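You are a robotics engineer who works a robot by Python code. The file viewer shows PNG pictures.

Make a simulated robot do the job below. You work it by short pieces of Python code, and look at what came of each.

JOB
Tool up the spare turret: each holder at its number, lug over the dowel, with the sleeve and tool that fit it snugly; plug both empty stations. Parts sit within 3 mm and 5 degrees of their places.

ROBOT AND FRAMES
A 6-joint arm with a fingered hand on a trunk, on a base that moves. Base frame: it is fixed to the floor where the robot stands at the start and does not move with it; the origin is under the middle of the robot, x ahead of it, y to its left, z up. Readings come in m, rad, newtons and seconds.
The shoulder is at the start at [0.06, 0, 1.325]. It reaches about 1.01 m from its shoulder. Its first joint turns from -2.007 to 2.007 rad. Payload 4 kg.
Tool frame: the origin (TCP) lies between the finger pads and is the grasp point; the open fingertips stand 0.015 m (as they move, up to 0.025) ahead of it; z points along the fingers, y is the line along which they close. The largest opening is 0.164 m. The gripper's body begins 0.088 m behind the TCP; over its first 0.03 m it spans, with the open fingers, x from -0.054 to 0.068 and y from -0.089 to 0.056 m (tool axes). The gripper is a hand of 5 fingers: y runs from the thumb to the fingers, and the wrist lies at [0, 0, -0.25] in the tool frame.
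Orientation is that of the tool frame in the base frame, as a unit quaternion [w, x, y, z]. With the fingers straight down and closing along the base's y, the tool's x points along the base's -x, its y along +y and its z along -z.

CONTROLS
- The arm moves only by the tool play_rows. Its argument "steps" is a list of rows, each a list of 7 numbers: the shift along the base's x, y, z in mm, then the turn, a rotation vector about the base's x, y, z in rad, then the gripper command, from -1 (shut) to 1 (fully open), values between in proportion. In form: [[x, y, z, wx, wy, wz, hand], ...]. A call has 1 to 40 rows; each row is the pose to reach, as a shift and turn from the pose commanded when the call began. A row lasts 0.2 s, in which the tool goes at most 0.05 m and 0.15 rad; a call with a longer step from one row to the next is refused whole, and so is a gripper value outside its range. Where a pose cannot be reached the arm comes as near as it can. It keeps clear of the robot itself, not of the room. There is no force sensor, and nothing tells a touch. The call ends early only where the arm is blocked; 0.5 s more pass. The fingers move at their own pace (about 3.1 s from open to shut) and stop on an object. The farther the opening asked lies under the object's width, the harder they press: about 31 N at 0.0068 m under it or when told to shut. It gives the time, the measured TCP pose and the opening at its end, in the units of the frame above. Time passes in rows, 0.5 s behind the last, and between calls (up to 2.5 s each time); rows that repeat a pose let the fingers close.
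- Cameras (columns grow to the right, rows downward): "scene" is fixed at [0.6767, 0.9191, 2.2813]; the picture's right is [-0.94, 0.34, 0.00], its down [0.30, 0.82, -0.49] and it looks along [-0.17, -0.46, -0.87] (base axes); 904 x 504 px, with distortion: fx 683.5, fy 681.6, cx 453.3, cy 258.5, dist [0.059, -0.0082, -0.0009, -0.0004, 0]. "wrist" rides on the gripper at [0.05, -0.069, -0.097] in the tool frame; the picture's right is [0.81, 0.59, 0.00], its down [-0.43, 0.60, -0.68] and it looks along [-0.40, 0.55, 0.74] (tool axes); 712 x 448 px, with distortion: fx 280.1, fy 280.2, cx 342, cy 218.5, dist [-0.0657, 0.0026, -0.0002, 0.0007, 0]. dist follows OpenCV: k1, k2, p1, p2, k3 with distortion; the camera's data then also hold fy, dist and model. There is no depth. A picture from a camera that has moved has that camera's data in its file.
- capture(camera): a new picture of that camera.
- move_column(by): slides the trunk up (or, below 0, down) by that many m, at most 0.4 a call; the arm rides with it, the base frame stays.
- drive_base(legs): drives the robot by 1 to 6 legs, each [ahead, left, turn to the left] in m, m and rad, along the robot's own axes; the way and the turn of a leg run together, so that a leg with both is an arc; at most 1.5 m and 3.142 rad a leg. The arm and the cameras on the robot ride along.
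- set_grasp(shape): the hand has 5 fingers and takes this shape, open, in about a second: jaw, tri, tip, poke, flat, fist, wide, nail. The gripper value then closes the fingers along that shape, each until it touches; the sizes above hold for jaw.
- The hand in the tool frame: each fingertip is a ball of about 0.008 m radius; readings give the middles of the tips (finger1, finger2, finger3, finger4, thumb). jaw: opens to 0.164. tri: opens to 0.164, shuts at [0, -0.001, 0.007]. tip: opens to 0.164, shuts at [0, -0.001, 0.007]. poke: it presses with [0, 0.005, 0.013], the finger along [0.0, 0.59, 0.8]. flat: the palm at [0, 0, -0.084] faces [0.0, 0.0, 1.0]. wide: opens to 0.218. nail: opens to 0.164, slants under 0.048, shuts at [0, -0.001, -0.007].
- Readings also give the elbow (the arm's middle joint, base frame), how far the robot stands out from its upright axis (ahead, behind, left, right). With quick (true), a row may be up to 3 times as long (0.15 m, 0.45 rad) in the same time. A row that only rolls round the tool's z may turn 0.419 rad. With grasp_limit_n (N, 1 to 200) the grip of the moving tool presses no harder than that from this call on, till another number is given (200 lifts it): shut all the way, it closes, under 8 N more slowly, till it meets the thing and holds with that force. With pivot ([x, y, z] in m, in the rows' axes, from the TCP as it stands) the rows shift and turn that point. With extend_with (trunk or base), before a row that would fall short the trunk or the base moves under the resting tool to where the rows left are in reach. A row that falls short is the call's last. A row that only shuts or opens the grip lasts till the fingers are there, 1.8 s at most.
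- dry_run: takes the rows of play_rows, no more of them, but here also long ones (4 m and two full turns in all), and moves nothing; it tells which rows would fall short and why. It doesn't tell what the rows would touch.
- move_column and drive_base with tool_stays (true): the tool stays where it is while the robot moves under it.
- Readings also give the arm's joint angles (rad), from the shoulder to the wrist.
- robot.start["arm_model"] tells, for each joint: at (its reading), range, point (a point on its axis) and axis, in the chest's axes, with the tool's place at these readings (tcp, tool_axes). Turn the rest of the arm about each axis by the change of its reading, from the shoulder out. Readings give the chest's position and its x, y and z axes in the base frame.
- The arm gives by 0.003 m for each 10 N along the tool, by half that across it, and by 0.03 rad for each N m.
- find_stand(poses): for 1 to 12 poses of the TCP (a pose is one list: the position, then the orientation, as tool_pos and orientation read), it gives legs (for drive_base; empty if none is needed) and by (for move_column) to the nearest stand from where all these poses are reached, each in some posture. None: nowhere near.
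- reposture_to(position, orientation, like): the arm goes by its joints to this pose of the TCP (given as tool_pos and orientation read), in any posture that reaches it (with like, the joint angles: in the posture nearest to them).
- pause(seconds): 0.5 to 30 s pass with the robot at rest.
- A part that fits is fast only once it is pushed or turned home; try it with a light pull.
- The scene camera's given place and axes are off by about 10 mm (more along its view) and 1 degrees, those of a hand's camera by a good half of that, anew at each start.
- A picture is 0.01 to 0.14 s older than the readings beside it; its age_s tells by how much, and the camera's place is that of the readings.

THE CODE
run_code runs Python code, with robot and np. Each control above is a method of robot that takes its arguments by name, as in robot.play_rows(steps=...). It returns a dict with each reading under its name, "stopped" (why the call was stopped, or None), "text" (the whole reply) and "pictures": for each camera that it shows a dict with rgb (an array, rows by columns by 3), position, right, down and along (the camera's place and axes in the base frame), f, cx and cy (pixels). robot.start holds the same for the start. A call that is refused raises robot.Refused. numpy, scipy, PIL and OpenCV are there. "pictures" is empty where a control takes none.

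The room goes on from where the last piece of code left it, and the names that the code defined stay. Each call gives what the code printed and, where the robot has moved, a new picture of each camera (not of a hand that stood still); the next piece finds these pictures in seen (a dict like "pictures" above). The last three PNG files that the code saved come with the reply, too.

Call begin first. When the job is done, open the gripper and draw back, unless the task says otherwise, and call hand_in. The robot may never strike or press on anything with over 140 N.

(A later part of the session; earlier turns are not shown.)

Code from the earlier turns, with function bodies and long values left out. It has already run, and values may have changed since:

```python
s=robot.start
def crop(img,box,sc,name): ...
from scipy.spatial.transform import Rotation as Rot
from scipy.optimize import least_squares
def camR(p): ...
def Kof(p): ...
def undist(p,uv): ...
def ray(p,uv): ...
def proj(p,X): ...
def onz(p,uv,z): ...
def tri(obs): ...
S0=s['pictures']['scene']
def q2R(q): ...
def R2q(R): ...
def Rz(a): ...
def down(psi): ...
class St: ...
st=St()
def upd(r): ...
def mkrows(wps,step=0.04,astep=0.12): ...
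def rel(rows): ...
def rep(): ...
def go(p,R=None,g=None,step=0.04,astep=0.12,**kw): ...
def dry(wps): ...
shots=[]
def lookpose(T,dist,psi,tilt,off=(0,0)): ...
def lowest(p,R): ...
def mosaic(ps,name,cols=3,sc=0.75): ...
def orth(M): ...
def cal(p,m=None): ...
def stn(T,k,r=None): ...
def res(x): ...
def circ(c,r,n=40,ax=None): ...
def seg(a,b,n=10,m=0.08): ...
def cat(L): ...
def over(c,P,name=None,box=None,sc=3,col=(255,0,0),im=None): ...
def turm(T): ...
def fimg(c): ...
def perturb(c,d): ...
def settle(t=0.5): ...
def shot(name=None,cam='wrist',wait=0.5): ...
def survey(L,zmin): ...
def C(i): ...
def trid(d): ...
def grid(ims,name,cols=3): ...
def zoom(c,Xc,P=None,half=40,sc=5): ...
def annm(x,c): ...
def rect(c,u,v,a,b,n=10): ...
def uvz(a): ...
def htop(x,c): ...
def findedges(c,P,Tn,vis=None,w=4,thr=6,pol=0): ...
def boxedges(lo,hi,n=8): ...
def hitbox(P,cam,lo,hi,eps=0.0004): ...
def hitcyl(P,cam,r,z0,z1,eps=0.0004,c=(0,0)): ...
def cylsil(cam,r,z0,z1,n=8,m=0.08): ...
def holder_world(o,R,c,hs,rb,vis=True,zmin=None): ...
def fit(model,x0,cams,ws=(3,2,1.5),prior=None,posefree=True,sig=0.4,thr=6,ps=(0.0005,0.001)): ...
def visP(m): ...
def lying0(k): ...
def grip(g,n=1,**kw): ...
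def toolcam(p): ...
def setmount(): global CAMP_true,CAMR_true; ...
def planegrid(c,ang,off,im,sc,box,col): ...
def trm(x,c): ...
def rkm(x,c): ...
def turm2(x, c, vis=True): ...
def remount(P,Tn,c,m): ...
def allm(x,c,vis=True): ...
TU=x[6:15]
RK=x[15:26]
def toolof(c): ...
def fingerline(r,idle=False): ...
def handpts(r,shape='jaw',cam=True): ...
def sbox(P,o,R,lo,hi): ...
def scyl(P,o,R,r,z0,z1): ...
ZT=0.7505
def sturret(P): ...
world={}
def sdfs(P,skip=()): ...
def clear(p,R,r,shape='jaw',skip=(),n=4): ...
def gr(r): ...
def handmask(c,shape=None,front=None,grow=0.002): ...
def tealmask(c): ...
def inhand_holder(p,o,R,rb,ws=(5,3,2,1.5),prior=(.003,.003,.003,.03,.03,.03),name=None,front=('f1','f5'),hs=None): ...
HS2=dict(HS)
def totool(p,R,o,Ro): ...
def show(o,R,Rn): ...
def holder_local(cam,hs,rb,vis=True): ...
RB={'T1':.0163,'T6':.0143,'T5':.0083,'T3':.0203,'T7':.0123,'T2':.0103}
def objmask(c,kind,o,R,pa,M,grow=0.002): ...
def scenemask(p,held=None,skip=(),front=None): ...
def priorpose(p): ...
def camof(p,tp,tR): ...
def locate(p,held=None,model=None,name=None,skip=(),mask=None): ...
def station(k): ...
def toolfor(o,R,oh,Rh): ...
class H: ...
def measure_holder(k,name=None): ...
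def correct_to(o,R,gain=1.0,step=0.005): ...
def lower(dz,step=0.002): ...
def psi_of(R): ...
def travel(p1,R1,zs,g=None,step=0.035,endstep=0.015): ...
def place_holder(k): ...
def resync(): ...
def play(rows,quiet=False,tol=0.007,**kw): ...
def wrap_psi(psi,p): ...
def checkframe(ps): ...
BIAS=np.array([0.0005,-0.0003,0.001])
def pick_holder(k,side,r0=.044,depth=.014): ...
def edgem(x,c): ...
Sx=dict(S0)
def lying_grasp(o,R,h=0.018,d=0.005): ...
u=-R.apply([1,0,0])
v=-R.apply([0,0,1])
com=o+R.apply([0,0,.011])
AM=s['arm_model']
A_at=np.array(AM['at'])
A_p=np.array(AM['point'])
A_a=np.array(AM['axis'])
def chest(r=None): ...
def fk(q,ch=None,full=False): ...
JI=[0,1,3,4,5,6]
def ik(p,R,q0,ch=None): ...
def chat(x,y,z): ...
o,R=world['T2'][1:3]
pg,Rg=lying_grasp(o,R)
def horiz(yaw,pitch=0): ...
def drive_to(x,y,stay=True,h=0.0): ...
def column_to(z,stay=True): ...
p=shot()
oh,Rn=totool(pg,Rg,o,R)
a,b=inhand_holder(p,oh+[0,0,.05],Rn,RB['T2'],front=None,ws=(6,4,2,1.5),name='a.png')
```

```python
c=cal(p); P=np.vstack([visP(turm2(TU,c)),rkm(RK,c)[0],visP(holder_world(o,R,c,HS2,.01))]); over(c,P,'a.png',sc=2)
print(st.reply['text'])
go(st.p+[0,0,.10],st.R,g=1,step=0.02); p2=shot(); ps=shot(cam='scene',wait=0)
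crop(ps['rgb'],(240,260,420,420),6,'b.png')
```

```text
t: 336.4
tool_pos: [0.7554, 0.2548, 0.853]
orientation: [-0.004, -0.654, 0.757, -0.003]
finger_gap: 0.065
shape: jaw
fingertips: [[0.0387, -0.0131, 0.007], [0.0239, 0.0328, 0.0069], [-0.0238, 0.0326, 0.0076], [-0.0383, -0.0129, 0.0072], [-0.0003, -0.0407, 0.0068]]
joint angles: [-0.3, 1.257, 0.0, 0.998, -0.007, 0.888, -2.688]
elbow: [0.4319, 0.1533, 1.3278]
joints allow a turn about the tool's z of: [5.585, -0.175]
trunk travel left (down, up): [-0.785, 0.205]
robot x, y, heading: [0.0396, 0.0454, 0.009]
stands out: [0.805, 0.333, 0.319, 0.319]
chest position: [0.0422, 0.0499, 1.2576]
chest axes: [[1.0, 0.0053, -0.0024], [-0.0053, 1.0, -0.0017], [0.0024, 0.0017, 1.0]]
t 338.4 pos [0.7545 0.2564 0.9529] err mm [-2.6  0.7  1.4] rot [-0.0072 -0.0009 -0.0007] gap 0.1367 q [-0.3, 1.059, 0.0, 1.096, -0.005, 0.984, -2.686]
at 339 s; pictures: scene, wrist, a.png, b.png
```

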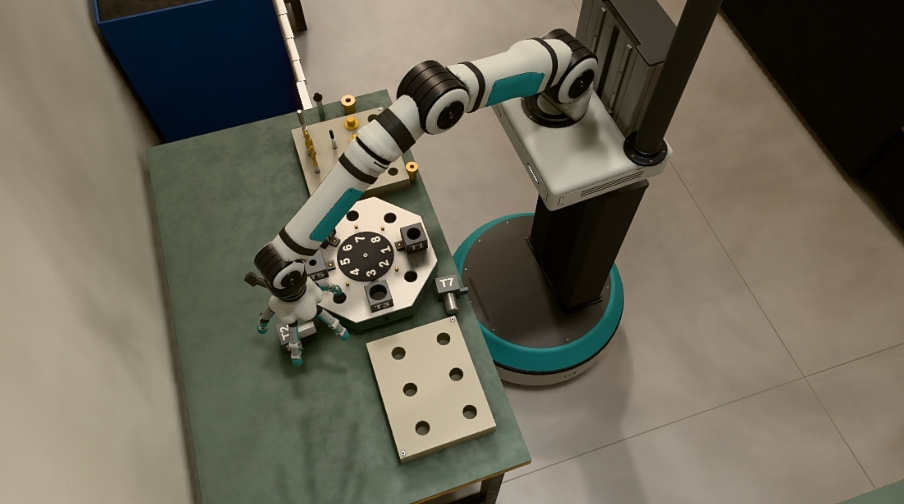

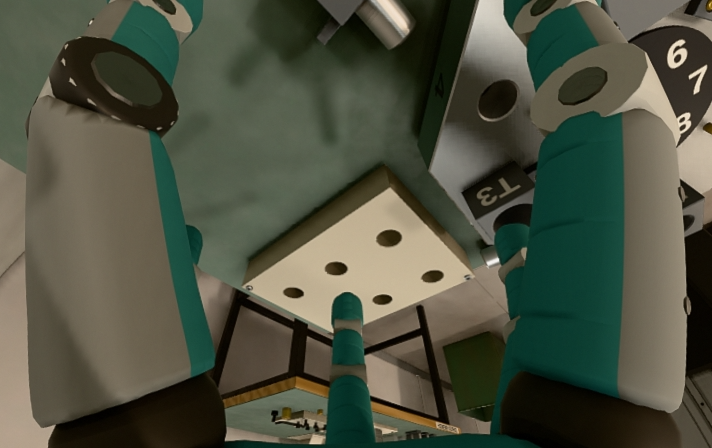

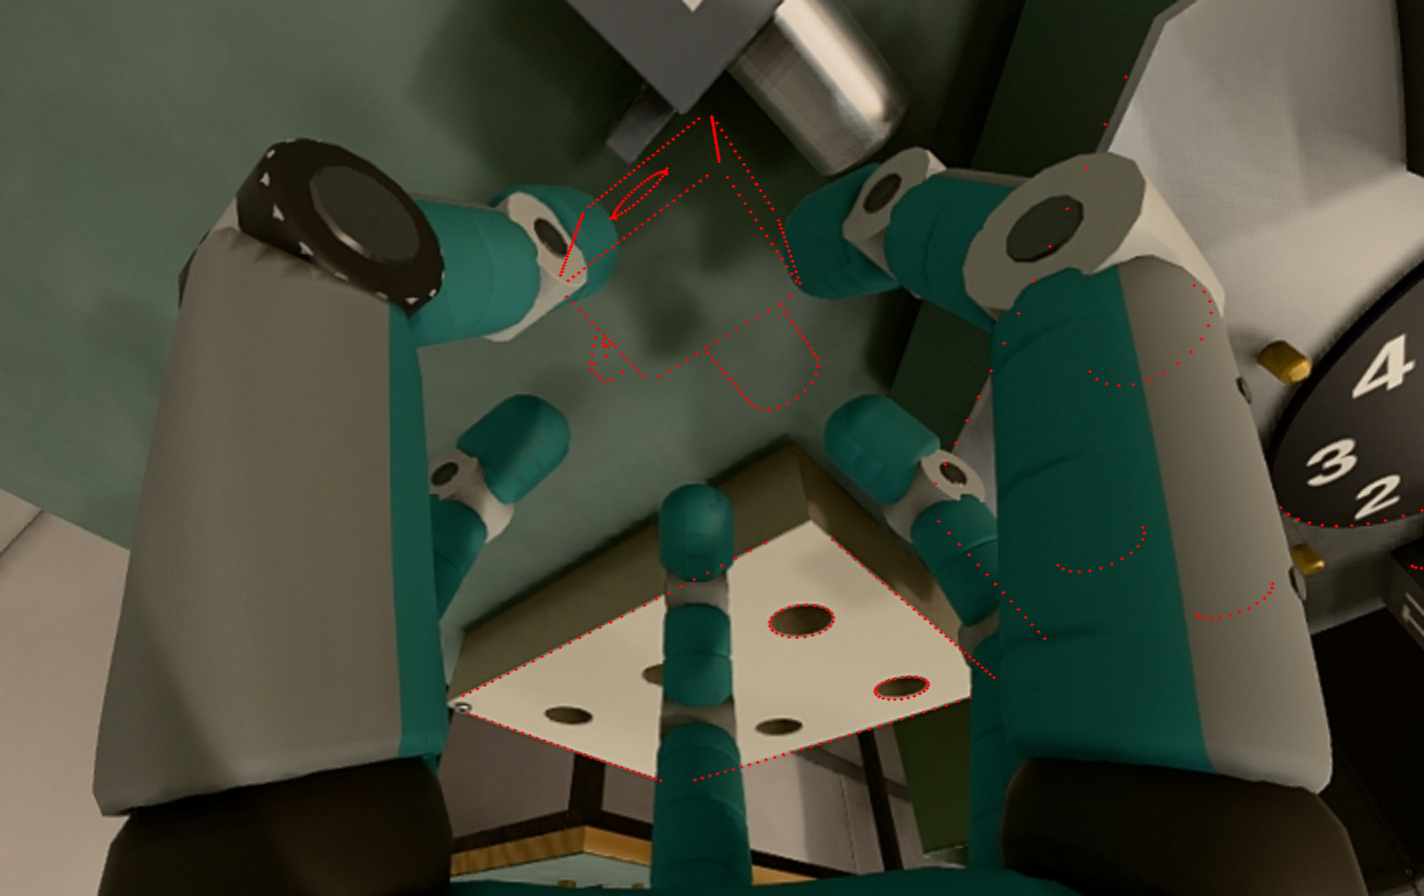

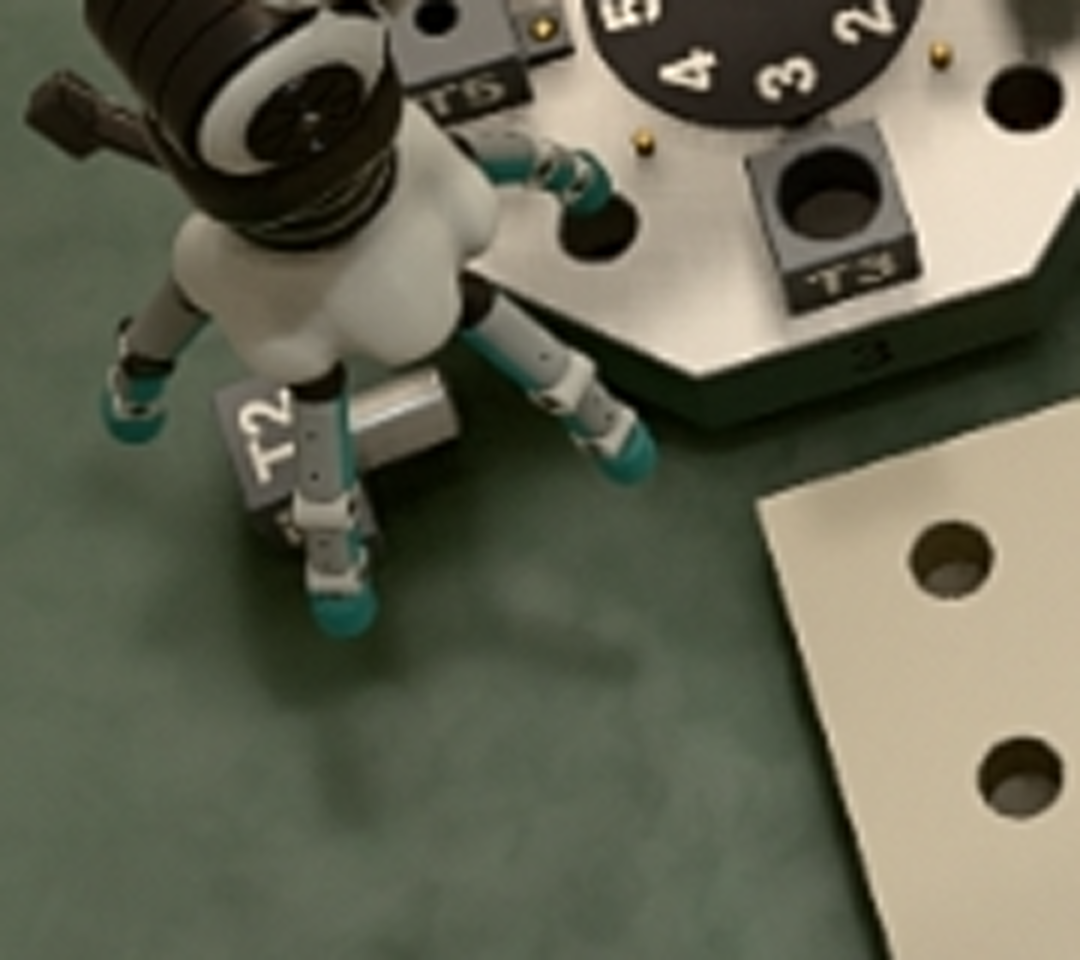

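```python
print(onz(cal(p),[(683/2,112/2),(540/2,0),(790/2,0)],0.8045))
d=np.abs(ps['rgb'].astype(float)-S0['rgb']).mean(2); 
upd(robot.set_grasp(shape='wide')); st.g=1
Tg=np.array([0.79,0.19,0.79])
ps2=survey([(Tg,0.6,0.25,0.25,(0,-0.1)),(Tg,-0.8,0.15,0.25,(0,-0.1))],0.90)
mosaic(ps2,'a.png',2,1)
```

```text
[[0.792  0.2233 0.8045]
 [0.8281 0.229  0.8045]
 [0.7918 0.1926 0.8045]]
t 345.9 pos [0.7405 0.1834 0.9149] err mm [-1.7  0.3  0.5] rot [0.0027 0.0028 0.0008] gap 0.2176 q [-0.194, 1.152, 0.0, 1.033, 0.016, 1.108, -0.579]
at 346 s; pictures: scene, wrist, a.png
```

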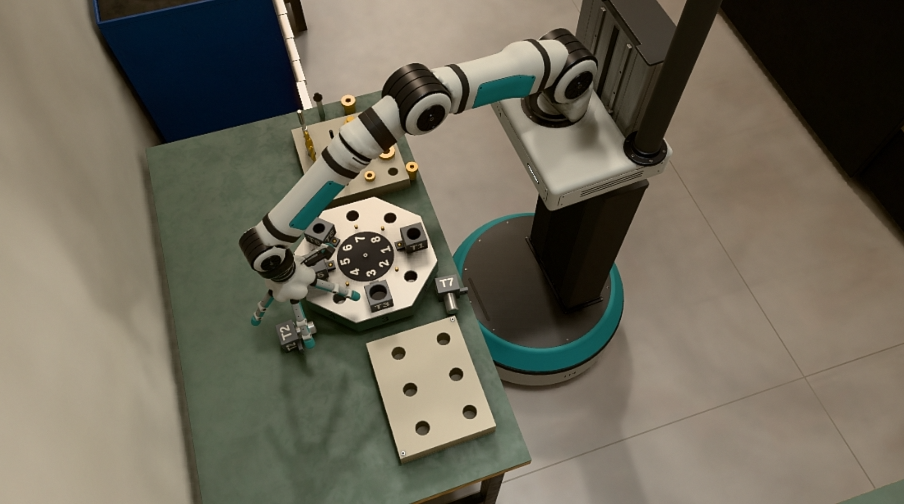

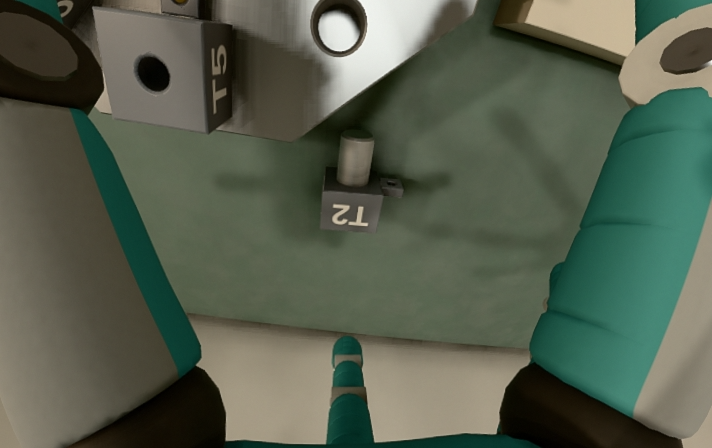

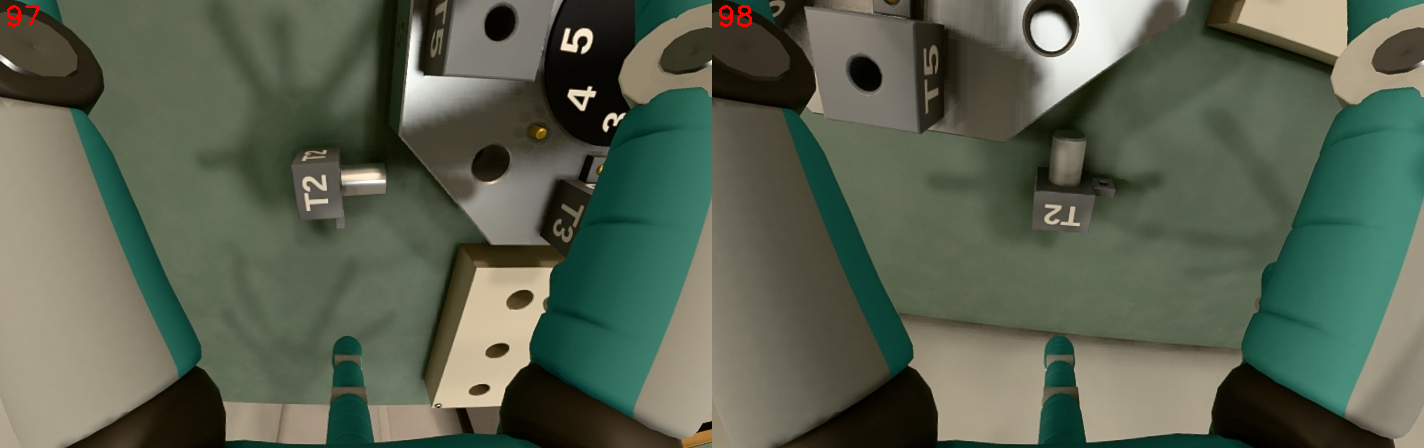

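```python
def fit_lying(k,o,yaw,ps,ws=(6,4,3,2,1.5),name='a.png'):
    "yaw: direction of the bore axis"
    R=world[k][2]; z=R.apply([0,0,1.]); z[2]=0; z/=np.linalg.norm(z); xx=np.cross(z,[0,0,1.]); xx*=np.sign(xx@R.apply([1,0,0])); Rb=Rz(-np.arctan2(z[1],z[0]))*Rot.from_matrix(np.array([xx,np.cross(z,xx),z]).T)
    cams=[]
    for p in ps:
        c=camof(p,*priorpose(p)); c['mask']=handmask(p)|tealmask(p); cams.append(c)
    def m(x,c,vis=True): return holder_world(x[:3],Rz(x[3])*Rb,c,HS2,RB[k],vis)
    x=fit(m,np.r_[o[:2],ZT+.027,yaw],cams,ws=ws,prior=[.01,.01,.001,.1],thr=4,ps=(0.0009,0.0022)); print(k,x,fit.med,fit.n)
    grid([zoom(c,x[:3],visP(m(x,c)),70,4) for c in fit.cams],name,3)
    world[k]=('holder',x[:3],Rz(x[3])*Rb,None); return world[k][1:3]
A=[tri([(cal(ps2[0]),np.array(a)),(cal(ps2[1]),np.array(b))])[0] for a,b in [((335,219),(382,197)),((334,163),(321,195)),((299,218),(378,232)),((293,167),(321,229))]]; print(np.array(A))
z=A[2]+A[3]-A[0]-A[1]
o,R=fit_lying('T2',(A[0]+A[1])/2,np.arctan2(z[1],z[0]),ps2+[shots[94]])
pg,Rg=lying_grasp(o,R); print(pg,psi_of(Rg),clear(pg,Rg,.041))
for b in[(.04,.05),(.1,0),(.12,-.05),(.14,-.12),(.12,.35),(.15,.4)]:
    print(b,ik(pg,Rg,[-.3,1.2,0,1,0,.8,-2.7],chat(*b,1.257))[0].round(2))
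```

```text
[[0.7995 0.2271 0.7974]
 [0.7987 0.1707 0.8067]
 [0.836  0.2286 0.7973]
 [0.8341 0.1737 0.8067]]
T2 [0.7953 0.1975 0.7759 0.0401] 0.28257590609563815 362
[0.8113 0.1981 0.8025] -4.672304646786892 [(4.0, 'T2', 'f1t'), (12.8, 'turret', 'f2'), (37.0, 'table', 'f1t'), (49.9, 'T5', 'f2')]
(0.04, 0.05) [-0.2   1.61  0.    0.43  0.    1.09 -2.98]
(0.1, 0) [-0.29  1.37  0.    0.93  0.    0.85 -2.89]
(0.12, -0.05) [-0.37  1.36  0.    0.95  0.    0.84 -2.81]
(0.14, -0.12) [-0.48  1.4   0.    0.87  0.    0.88 -2.7 ]
(0.12, 0.35) [ 0.24  1.27  0.    1.13 -0.    0.74 -3.42]
(0.15, 0.4) [ 0.32  1.24  0.    1.21 -0.    0.7  -3.51]
at 346 s; pictures: a.png
```

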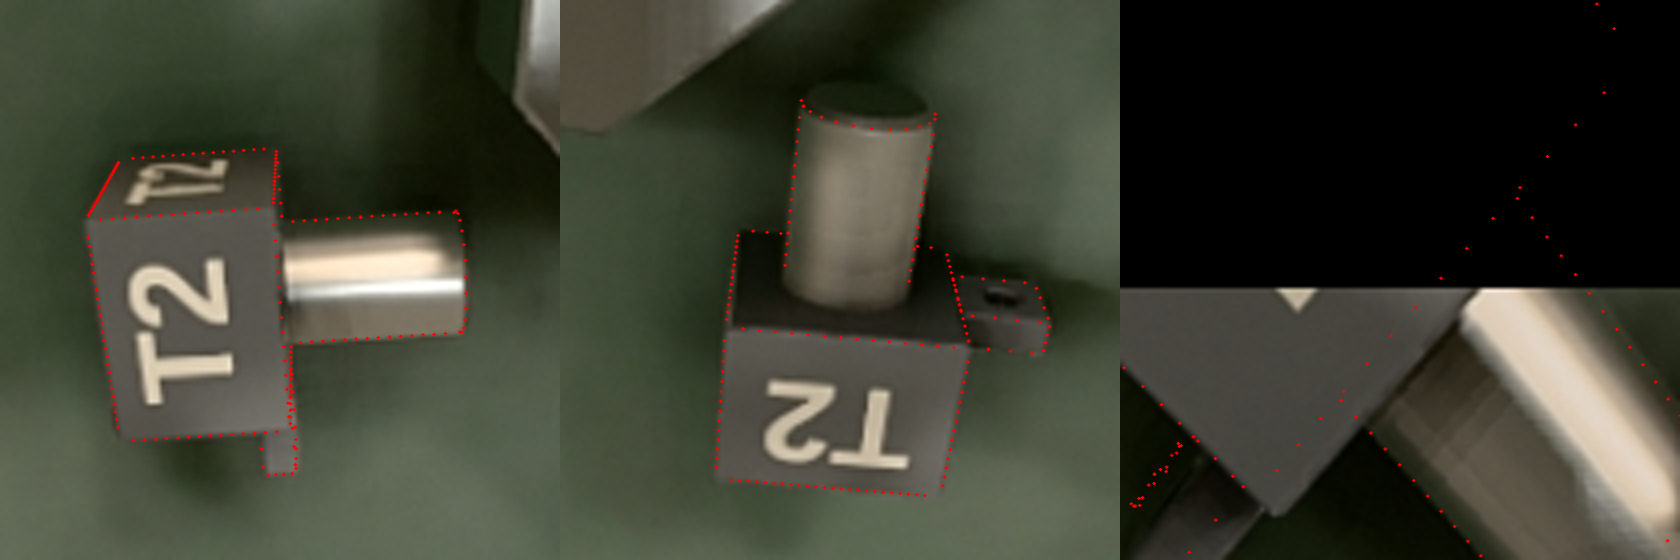

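```python
o,R=fit_lying('T2',o,0.04,ps2,name='b.png'); pg,Rg=lying_grasp(o,R); print(pg,psi_of(Rg))
go([0.70,0.19,0.98],down(-0.3)); upd(robot.set_grasp(shape='jaw')); st.g=1
drive_to(0.11,-0.06)
travel(pg+[0,0,.05]-BIAS,Rg,0.96,gr(.041)); rep(); p=shot()
oh,Rn=totool(pg,Rg,o,R); H.Rn=Rn
a,b=inhand_holder(p,oh+[0,0,.05],Rn,RB['T2'],front=None,ws=(6,4,2,1.5),name='a.png'); show(a,b,Rn); print(oh)
```

```text
T2 [0.7947 0.1975 0.776  0.0401] 0.3244695168873637 329
[0.8107 0.1982 0.8025] -4.672264346607509
t 347.4 pos [0.6974 0.1901 0.9805] err mm [-2.6  0.1  0.5] rot [ 0.0023  0.0017 -0.003 ] gap 0.2176 q [-0.223, 0.819, 0.0, 1.475, 0.003, 0.85, -1.042]
base [0.109, -0.0558, -0.003] None [0.6986, 0.1919, 0.9801]
t 357.6 pos [0.8094 0.1975 0.8519] err mm [-0.8 -1.   0.4] rot [-0.0043  0.0042 -0.0062] gap 0.0655 q [-0.379, 1.258, 0.0, 0.99, -0.002, 0.895, -2.8]
  in hand mm [-1.23 15.92 76.43] tilt mrad [-12.7 -19.9 -15.1] tip [-0.56 60.41 75.87] med 0.28 n 163 sd [0.06 0.07 0.18 1.72 2.05 0.96]
[0.     0.016  0.0265]
at 358 s; pictures: scene, wrist, b.png, a.png
```

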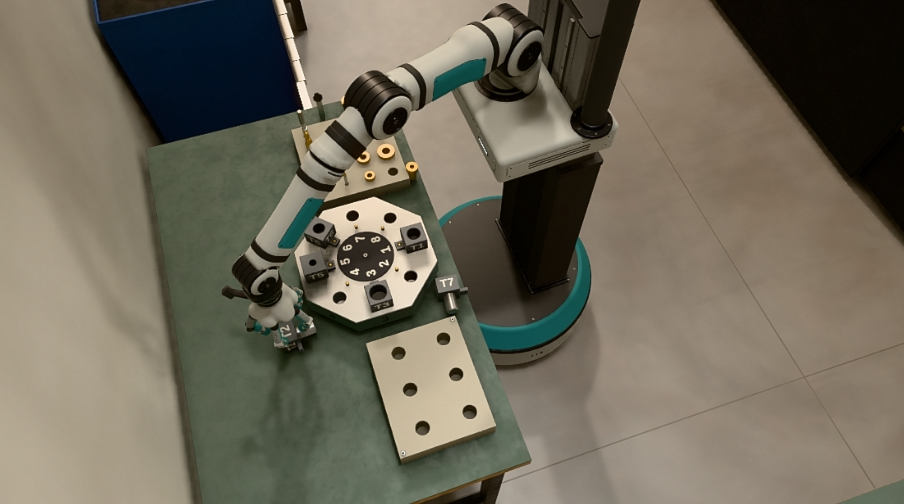

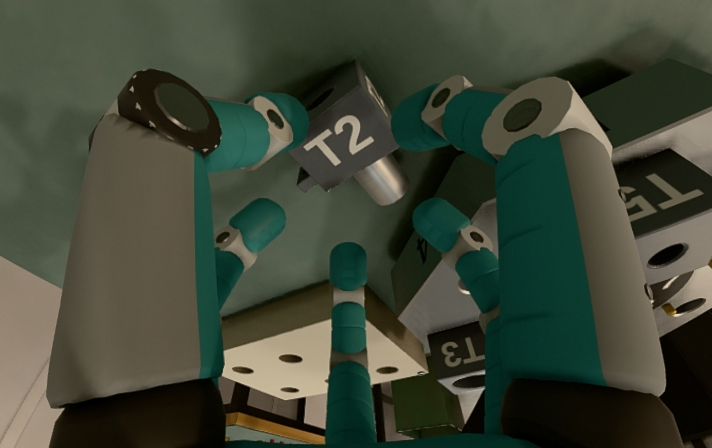

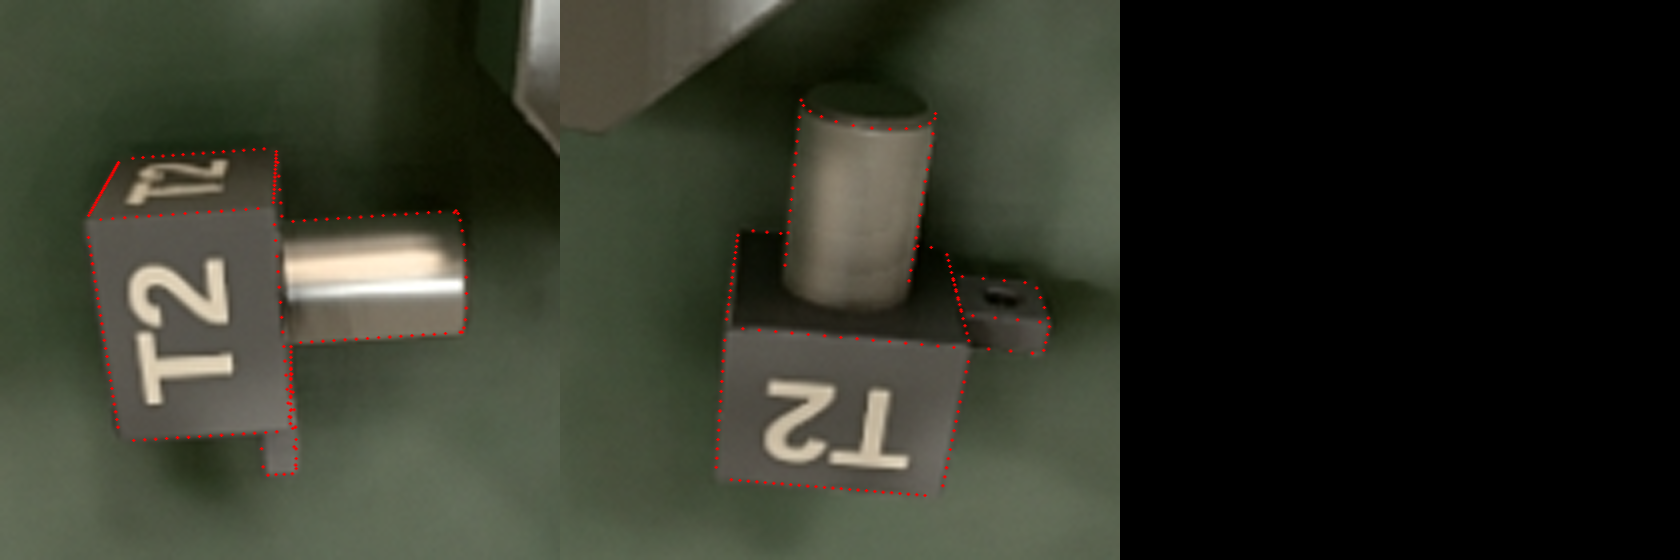

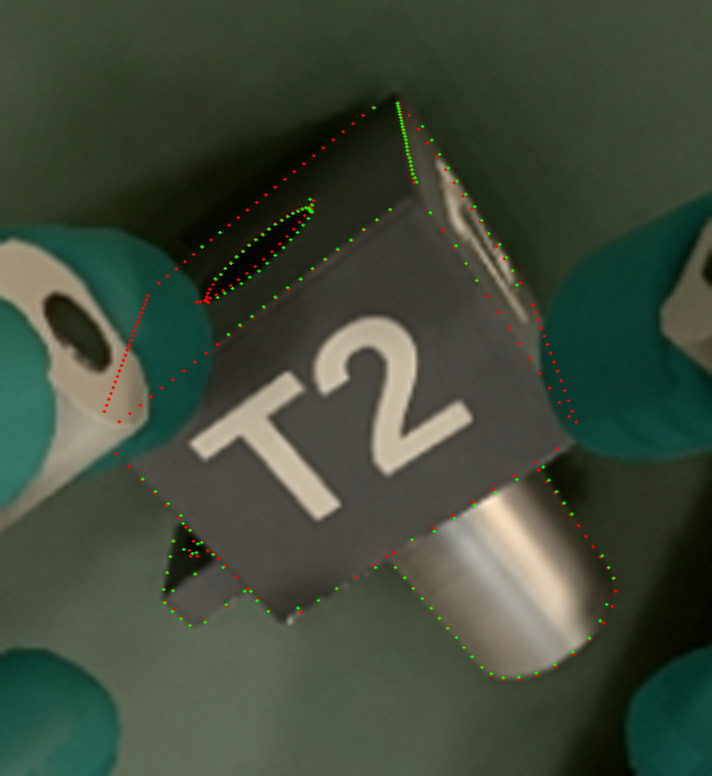

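```python
oh=np.array([0,0.016,0.0248])
d=st.R.apply(a-oh); print(d)
go(st.p+d,st.R*Rz(-0.008),step=0.008,quiet=True); p=shot()
a,b=inhand_holder(p,oh,Rn,RB['T2']); show(a,b,Rn); assert fit.n>90 and abs(a[2]-oh[2])<0.0015
grip(-1,2,grasp_limit_n=200); print(st.last['finger_gap'],st.last['fingertips']); p=shot()
a,b=inhand_holder(p,a,b,RB['T2']); show(a,b,Rn)
go(st.p+[0,0,.02],st.R,step=0.004); p=shot(wait=1.5)
a,b=inhand_holder(p,a,b,RB['T2'],name='a.png'); show(a,b,Rn); print(st.last['finger_gap'],st.last['fingertips'])
```

```text
[ 0.      0.0012 -0.0516]
  in hand mm [ 1.   16.51 24.88] tilt mrad [-17.2 -10.1  -6.8] tip [ 1.3  61.   24.12] med 0.38 n 156 sd [0.05 0.06 0.11 1.44 1.46 1.15]
0.0473 [[0.033, -0.0099, 0.0057], [0.017, 0.0211, 0.0062], [-0.0142, 0.021, 0.0056], [-0.0305, -0.0102, 0.0057], [-0.0001, -0.0321, 0.0076]]
  in hand mm [ 0.5  15.89 24.9 ] tilt mrad [ 29.6 -17.9  -7.1] tip [ 0.8  60.37 26.22] med 0.27 n 90 sd [0.07 0.09 0.12 1.69 2.06 1.73]
t 363.9 pos [0.8092 0.1993 0.8212] err mm [-1.  -0.4  1.3] rot [-0.0072  0.0041 -0.0057] gap 0.0474 q [-0.382, 1.33, 0.0, 0.939, -0.002, 0.876, -2.803]
  in hand mm [ 0.16 15.58 25.24] tilt mrad [ 37.1 -23.4   7.1] tip [-0.18 60.05 26.88] med 0.28 n 112 sd [0.06 0.06 0.12 1.15 1.91 1.38]
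0.0474 [[0.032, -0.0088, 0.0045], [0.0163, 0.0213, 0.0059], [-0.0148, 0.0202, 0.0059], [-0.0309, -0.0093, 0.0048], [-0.0007, -0.0308, 0.006]]
at 365 s; pictures: scene, wrist, a.png
```

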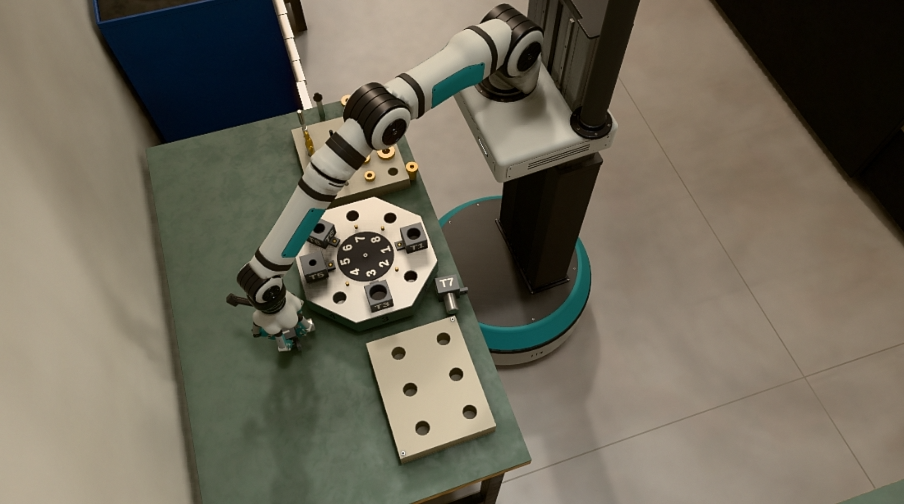

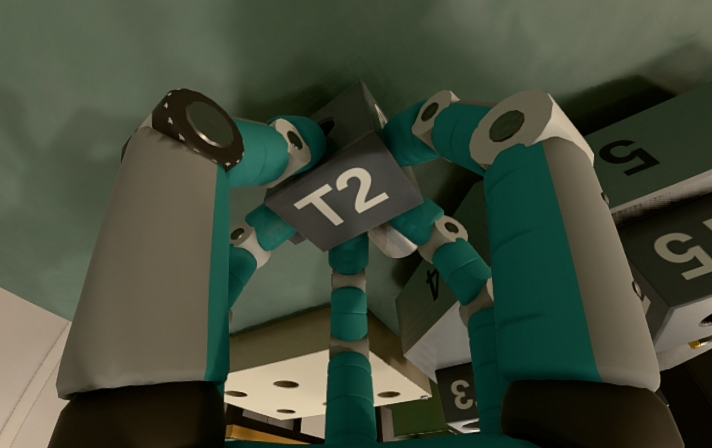

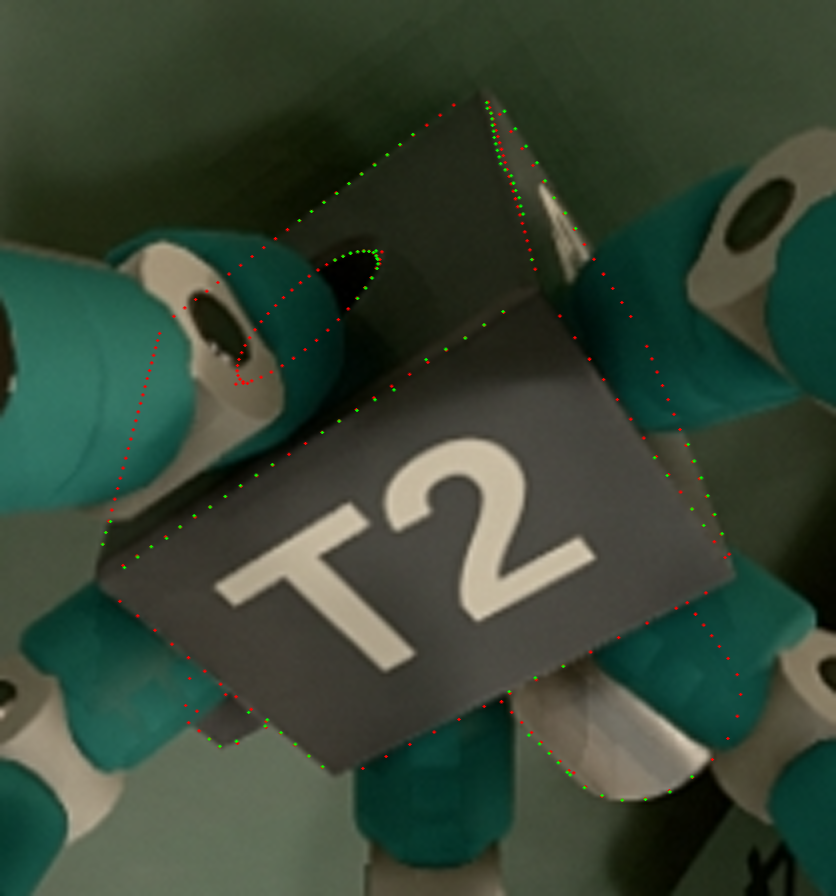

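```python
H.oh,H.Rh=a,b; del world['T2']
play(mkrows([(np.r_[st.p[:2],0.95],None,None,0.015),([0.49,0.39,0.95],down(1.53),None,0.025)]))
drive_to(-0.18,0.05); column_to(1.16)
p=shot(); H.oh,H.Rh=inhand_holder(p,H.oh,H.Rh,RB['T2']); show(H.oh,H.Rh,Rn); print(st.last['finger_gap'])
def planq(wps,ch=None,q=None,step=0.02,astep=0.1):
    q=np.array(st.last['joint angles'] if q is None else q); out=[]
    for a_,b_,g in mkrows(wps,step,astep):
        q,e=ik(a_,b_,q,ch); out.append(q)
    return np.array(out)
print(planq([([0.47,0.39,0.97],horiz(-0.04,0.03))]).round(2)[::2])
dry([([0.47,0.39,0.97],horiz(-0.04,0.03))])
```

```text
t 371.5 pos [0.4891 0.3882 0.952 ] err mm [-0.9 -1.8  2. ] rot [0.0001 0.0057 0.0012] gap 0.0474 q [-0.946, 0.723, 0.0, 1.745, 0.009, 0.672, -2.164]
base [-0.1826, 0.0508, -0.0] None [0.4886, 0.3898, 0.9527]
chest [-0.1775, 0.0508, 1.1607] None [0.4871, 0.3892, 0.9521]
  in hand mm [-1.4  17.51 27.92] tilt mrad [-19.4 -33.4  60.6] tip [-4.08 61.92 27.01] med 0.36 n 57 sd [0.09 0.11 0.23 2.41 2.17 1.87]
0.0472
[[-0.53  0.89  0.    1.16 -0.05  1.02 -2.55]
 [-0.57  0.77  0.    1.38 -0.23  0.76 -2.39]
 [-0.61  0.7   0.    1.55 -0.55  0.56 -2.07]
 [-0.66  0.67  0.    1.69 -1.07  0.47 -1.54]
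 [-0.7   0.67  0.    1.79 -1.62  0.54 -0.97]
 [-0.74  0.7   0.    1.85 -1.95  0.72 -0.62]
 [-0.77  0.78  0.    1.88 -2.13  0.95 -0.43]
 [-0.79  0.87  0.    1.87 -2.23  1.19 -0.32]]
every row is in reach
fingertips at the last pose, as now bent (base frame): [[0.473, 0.357, 0.982], [0.473, 0.38, 0.952], [0.472, 0.397, 0.952], [0.476, 0.42, 0.981], [0.475, 0.389, 1.003]]
at 382 s; pictures: scene, wrist
```

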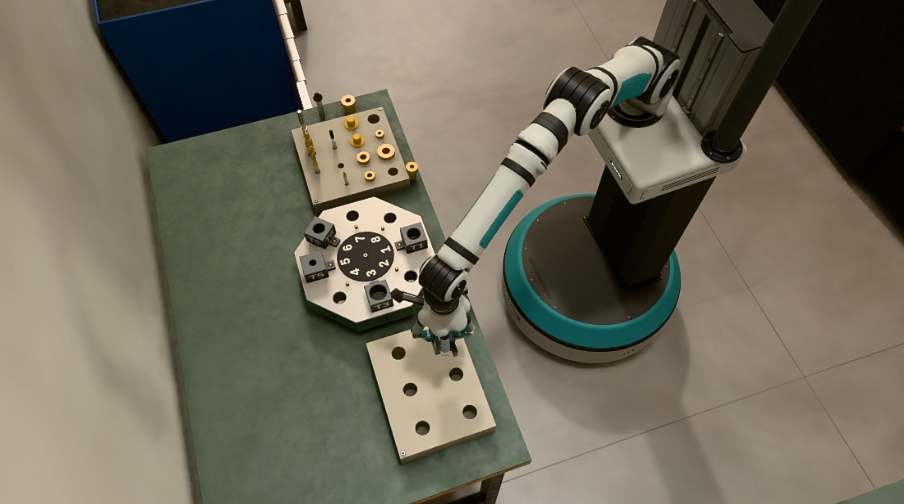

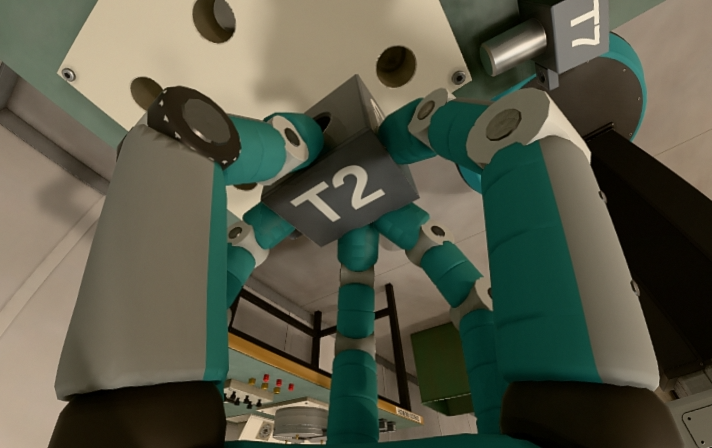

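```python
def inhand_holder(p,o,R,rb,ws=(5,3,2,1.5),prior=(.003,.003,.003,.03,.03,.03),name=None,front=('f1','f5'),hs=None):
    c=toolcam(p); c['mask']=handmask(p,front=front); tm=tealmask(p); hs=hs or HS2
    if front is None: c['mask']|=tm
    def m(x,c,vis=True):
        o_,R_=x[:3],Rot.from_rotvec(x[3:6])*R
        P,Tn,V=holder_world(o_,R_,c,hs,rb,vis)
        if vis:
            uv=np.clip(np.round(proj(c,P)).astype(int),0,[711,447]); V&=~(tm[uv[:,1],uv[:,0]]&(P[:,2]>0.002))
        return P,Tn,V
    x=fit(m,np.r_[o,0,0,0],[c],ws=ws,prior=prior,posefree=False,thr=3.5)
    o2,R2=x[:3],Rot.from_rotvec(x[3:6])*R
    if name:
        P,Tn,V=m(x,c); idx,e,n=findedges(c,P,Tn,V,w=1.5,thr=3.5); uv=proj(c,P[V]); box=(*(uv.min(0)-25),*(uv.max(0)+25)); im=over(c,P[V],box=box,sc=4); over(c,e,name,box=box,sc=4,col=(0,255,0),im=im)
    return o2,R2
for q in shots[-7:]:
    a,b=inhand_holder(q,H.oh,H.Rh,RB['T2'],name='a.png',ws=(8,5,3,2,1.5),prior=(.005,.005,.005,.1,.1,.1)); show(a,b,Rn); print(q['id'],q['gap'],(np.array(q['tips'])*1000).round(1).tolist())
```

```text
in hand mm [-1.87 17.02 28.25] tilt mrad [11.1 -2.9 89.7] tip [-5.86 61.34 28.74] med 0.56 n 63 sd [0.13 0.11 0.21 2.01 2.36 3.35]
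100 0.0655 [[37.5, -12.3, 7.4], [23.2, 32.8, 7.6], [-24.3, 33.0, 7.7], [-38.0, -11.6, 6.0], [1.0, -40.8, 7.0]]
  in hand mm [ 0.95 16.45 24.93] tilt mrad [ -6.  -52.8  44.3] tip [-1.01 60.91 24.61] med 0.51 n 125 sd [0.06 0.07 0.11 1.64 1.71 1.54]
101 0.0655 [[37.5, -12.3, 7.4], [23.2, 32.8, 7.6], [-24.3, 33.0, 7.7], [-38.0, -11.6, 6.0], [1.0, -40.8, 7.0]]
  in hand mm [ 0.87 14.33 23.57] tilt mrad [ 42.9 -59.   42.9] tip [-1.09 58.74 25.42] med 0.6 n 93 sd [0.08 0.12 0.12 2.29 1.98 1.86]
102 0.0475 [[32.0, -8.8, 4.5], [16.3, 21.3, 5.9], [-14.2, 21.0, 5.6], [-30.9, -9.3, 4.8], [0.4, -29.8, 6.3]]
  in hand mm [ 0.15 15.23 24.91] tilt mrad [ 34.2 -52.1  51.6] tip [-2.18 59.65 26.37] med 0.56 n 106 sd [0.07 0.07 0.11 1.43 1.79 1.72]
103 0.0474 [[32.0, -8.8, 4.5], [16.3, 21.3, 5.9], [-14.8, 20.2, 5.9], [-30.9, -9.3, 4.8], [-0.7, -30.8, 6.0]]
  in hand mm [-1.47 16.67 27.79] tilt mrad [-60.8 -39.9  68.5] tip [-4.46 60.98 25.03] med 0.37 n 68 sd [0.08 0.12 0.19 2.41 2.19 1.67]
104 0.0472 [[31.5, -10.5, 5.0], [9.4, 18.8, 5.3], [-8.3, 18.6, 4.0], [-31.8, -10.0, 5.8], [0.2, -31.2, 6.5]]
  in hand mm [-1.36 16.5  27.43] tilt mrad [-61.7 -40.7  67.3] tip [-4.29 60.82 24.63] med 0.31 n 70 sd [0.08 0.11 0.19 2.3  2.28 1.64]
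105 0.0472 [[31.5, -10.5, 5.0], [9.4, 18.8, 5.3], [-8.3, 18.6, 4.0], [-31.8, -10.0, 5.8], [0.2, -31.2, 6.5]]
  in hand mm [-1.37 16.51 27.53] tilt mrad [-61.  -42.4  66.7] tip [-4.28 60.83 24.75] med 0.31 n 74 sd [0.07 0.1  0.17 2.   2.16 1.58]
106 0.0472 [[31.5, -10.5, 5.0], [9.4, 18.8, 5.3], [-8.3, 18.6, 4.0], [-31.8, -10.0, 5.8], [0.2, -31.2, 6.5]]
at 382 s; pictures: a.png
```

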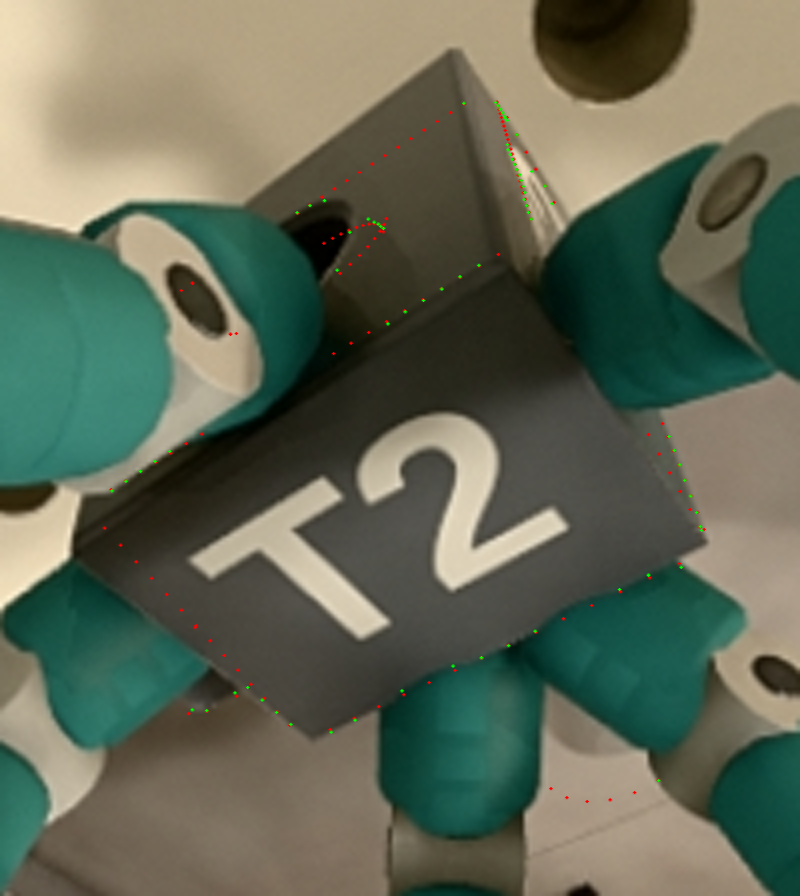

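```python
def score_holder(p,o,R,rb):
    c=toolcam(p); c['mask']=handmask(p,front=('f1','f5')); P,Tn,V=holder_world(o,R,c,HS2,rb); idx,e,n=findedges(c,P,Tn,V,w=1.5,thr=3.5)
    r=((proj(c,P[idx])-e)*n).sum(1); return np.exp(-r*r/0.5).sum()
def inhand_multi(p,o,R,rb,piv=(0,-.005,.006),axs=(-.3,-.2,-.1,0,.1,.2),name='a.png'):
    best=[]; piv=np.array(piv)
    for ax in axs:
        for dz in(-.002,0.001):
            Q=Rot.from_rotvec([ax,0,0]); o1=piv+Q.apply(o-piv)+[0,0,dz]
            a,b=inhand_holder(p,o1,Q*R,rb,ws=(6,4,2,1.5),prior=(.004,.004,.004,.06,.06,.06)); best.append((score_holder(p,a,b,rb),a,b))
    best.sort(key=lambda t:-t[0]); print('scores',[round(t[0]) for t in best])
    return inhand_holder(p,best[0][1],best[0][2],rb,ws=(2,1.5),name=name)
for i in(103,104,106):
    a,b=inhand_multi(shots[i],np.array([0,.016,.025]),Rn,RB['T2']); show(a,b,Rn)
```

```text
scores [105, 105, 105, 105, 105, 65, 58, 50, 44, 43, 41, 41]
  in hand mm [ 0.14 15.54 25.2 ] tilt mrad [ 37.6 -22.3   7.3] tip [-0.21 60.01 26.87] med 0.29 n 135 sd [0.06 0.05 0.09 1.12 1.71 1.28]
scores [85, 82, 60, 59, 48, 45, 43, 41, 41, 40, 30, 28]
  in hand mm [-0.75 13.24 27.81] tilt mrad [ 78.3 -20.   11.7] tip [-1.3  57.6  31.29] med 0.39 n 116 sd [0.07 0.05 0.11 1.28 2.01 1.54]
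scores [89, 80, 59, 50, 47, 45, 45, 43, 41, 40, 34, 29]
  in hand mm [-0.75 13.22 27.86] tilt mrad [ 78.9 -16.9  10.1] tip [-1.23 57.58 31.36] med 0.37 n 118 sd [0.07 0.05 0.11 1.25 1.98 1.57]
at 382 s; pictures: a.png
```

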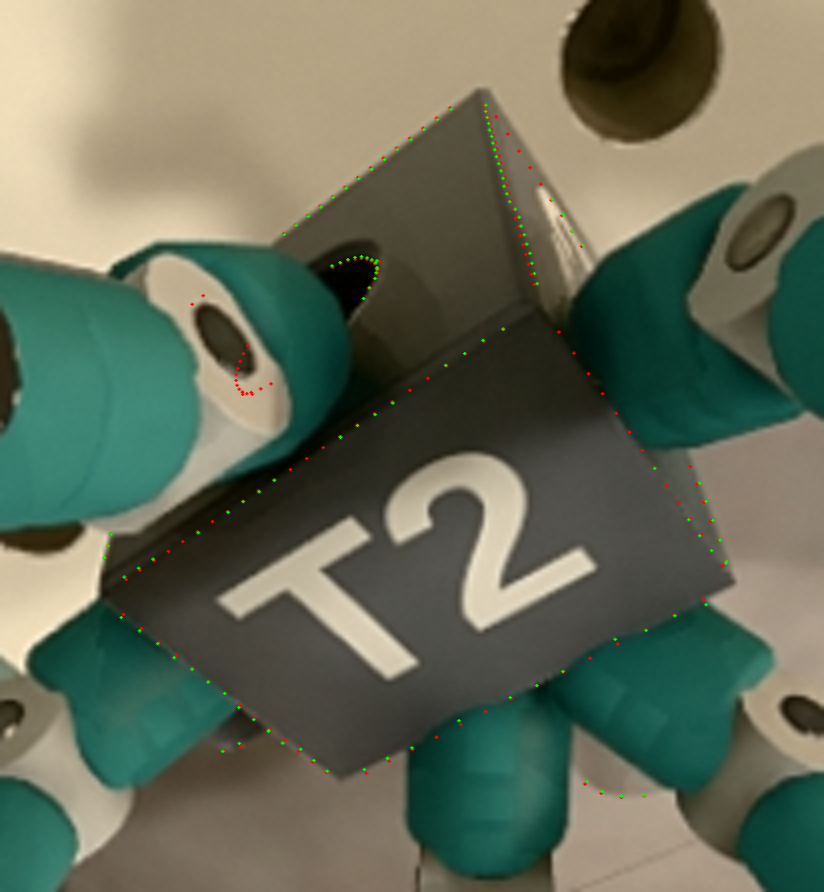

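```python
H.oh,H.Rh=a,b
column_to(1.115,stay=False)
def upright(Rt):
    "smallest change of Rt that makes the held holder's axis vertical"
    z=(Rt*H.Rh).apply([0,0,1.]); ax=np.cross(z,[0,0,1.]); return Rot.from_rotvec(ax/np.linalg.norm(ax)*np.arcsin(np.linalg.norm(ax)))*Rt
Rt=upright(horiz(-0.04)); W=[([0.46,0.39,0.91],Rt)]
Q=planq(W); print(Q.round(2)[::3],Q[-1]); assert abs(Q[:,5]).max()<1.36
go(*W[0],step=0.02,astep=0.08); p=shot()
H.oh,H.Rh=inhand_multi(p,H.oh,H.Rh,RB['T2'],axs=(-.15,-.07,0,.07)); show(H.oh,H.Rh,Rn); print(p['gap'],p['tips'])
```

```text
chest [-0.178, 0.0522, 1.1136] None [0.4881, 0.3888, 0.9054]
[[-0.52  0.88  0.    1.17 -0.06  1.01 -2.55]
 [-0.59  0.72  0.    1.5  -0.39  0.63 -2.23]
 [-0.67  0.66  0.    1.72 -1.18  0.47 -1.43]
 [-0.74  0.69  0.    1.86 -1.89  0.67 -0.69]
 [-0.79  0.81  0.    1.9  -2.16  1.02 -0.38]] [-0.8102  0.9178  0.      1.8713 -2.2377  1.2669 -0.2836]
t 387.7 pos [0.4583 0.3903 0.9118] err mm [-1.7  0.3  1.8] rot [-0.0027  0.007   0.    ] gap 0.0486 q [-0.815, 0.909, 0.0, 1.876, -2.231, 1.258, -0.291]
scores [117, 117, 117, 117, 117, 117, 64, 58]
  in hand mm [ 0.05 14.14 27.58] tilt mrad [80.8 -9.3  4.7] tip [-0.17 58.5  31.17] med 0.17 n 134 sd [0.06 0.05 0.1  1.06 1.7  1.13]
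0.0486 [[0.0321, -0.0103, 0.0047], [0.0098, 0.0201, 0.0042], [-0.0085, 0.0199, 0.0048], [-0.0306, -0.0087, 0.0066], [0.0006, -0.0311, 0.0055]]
at 388 s; pictures: scene, wrist, a.png
```

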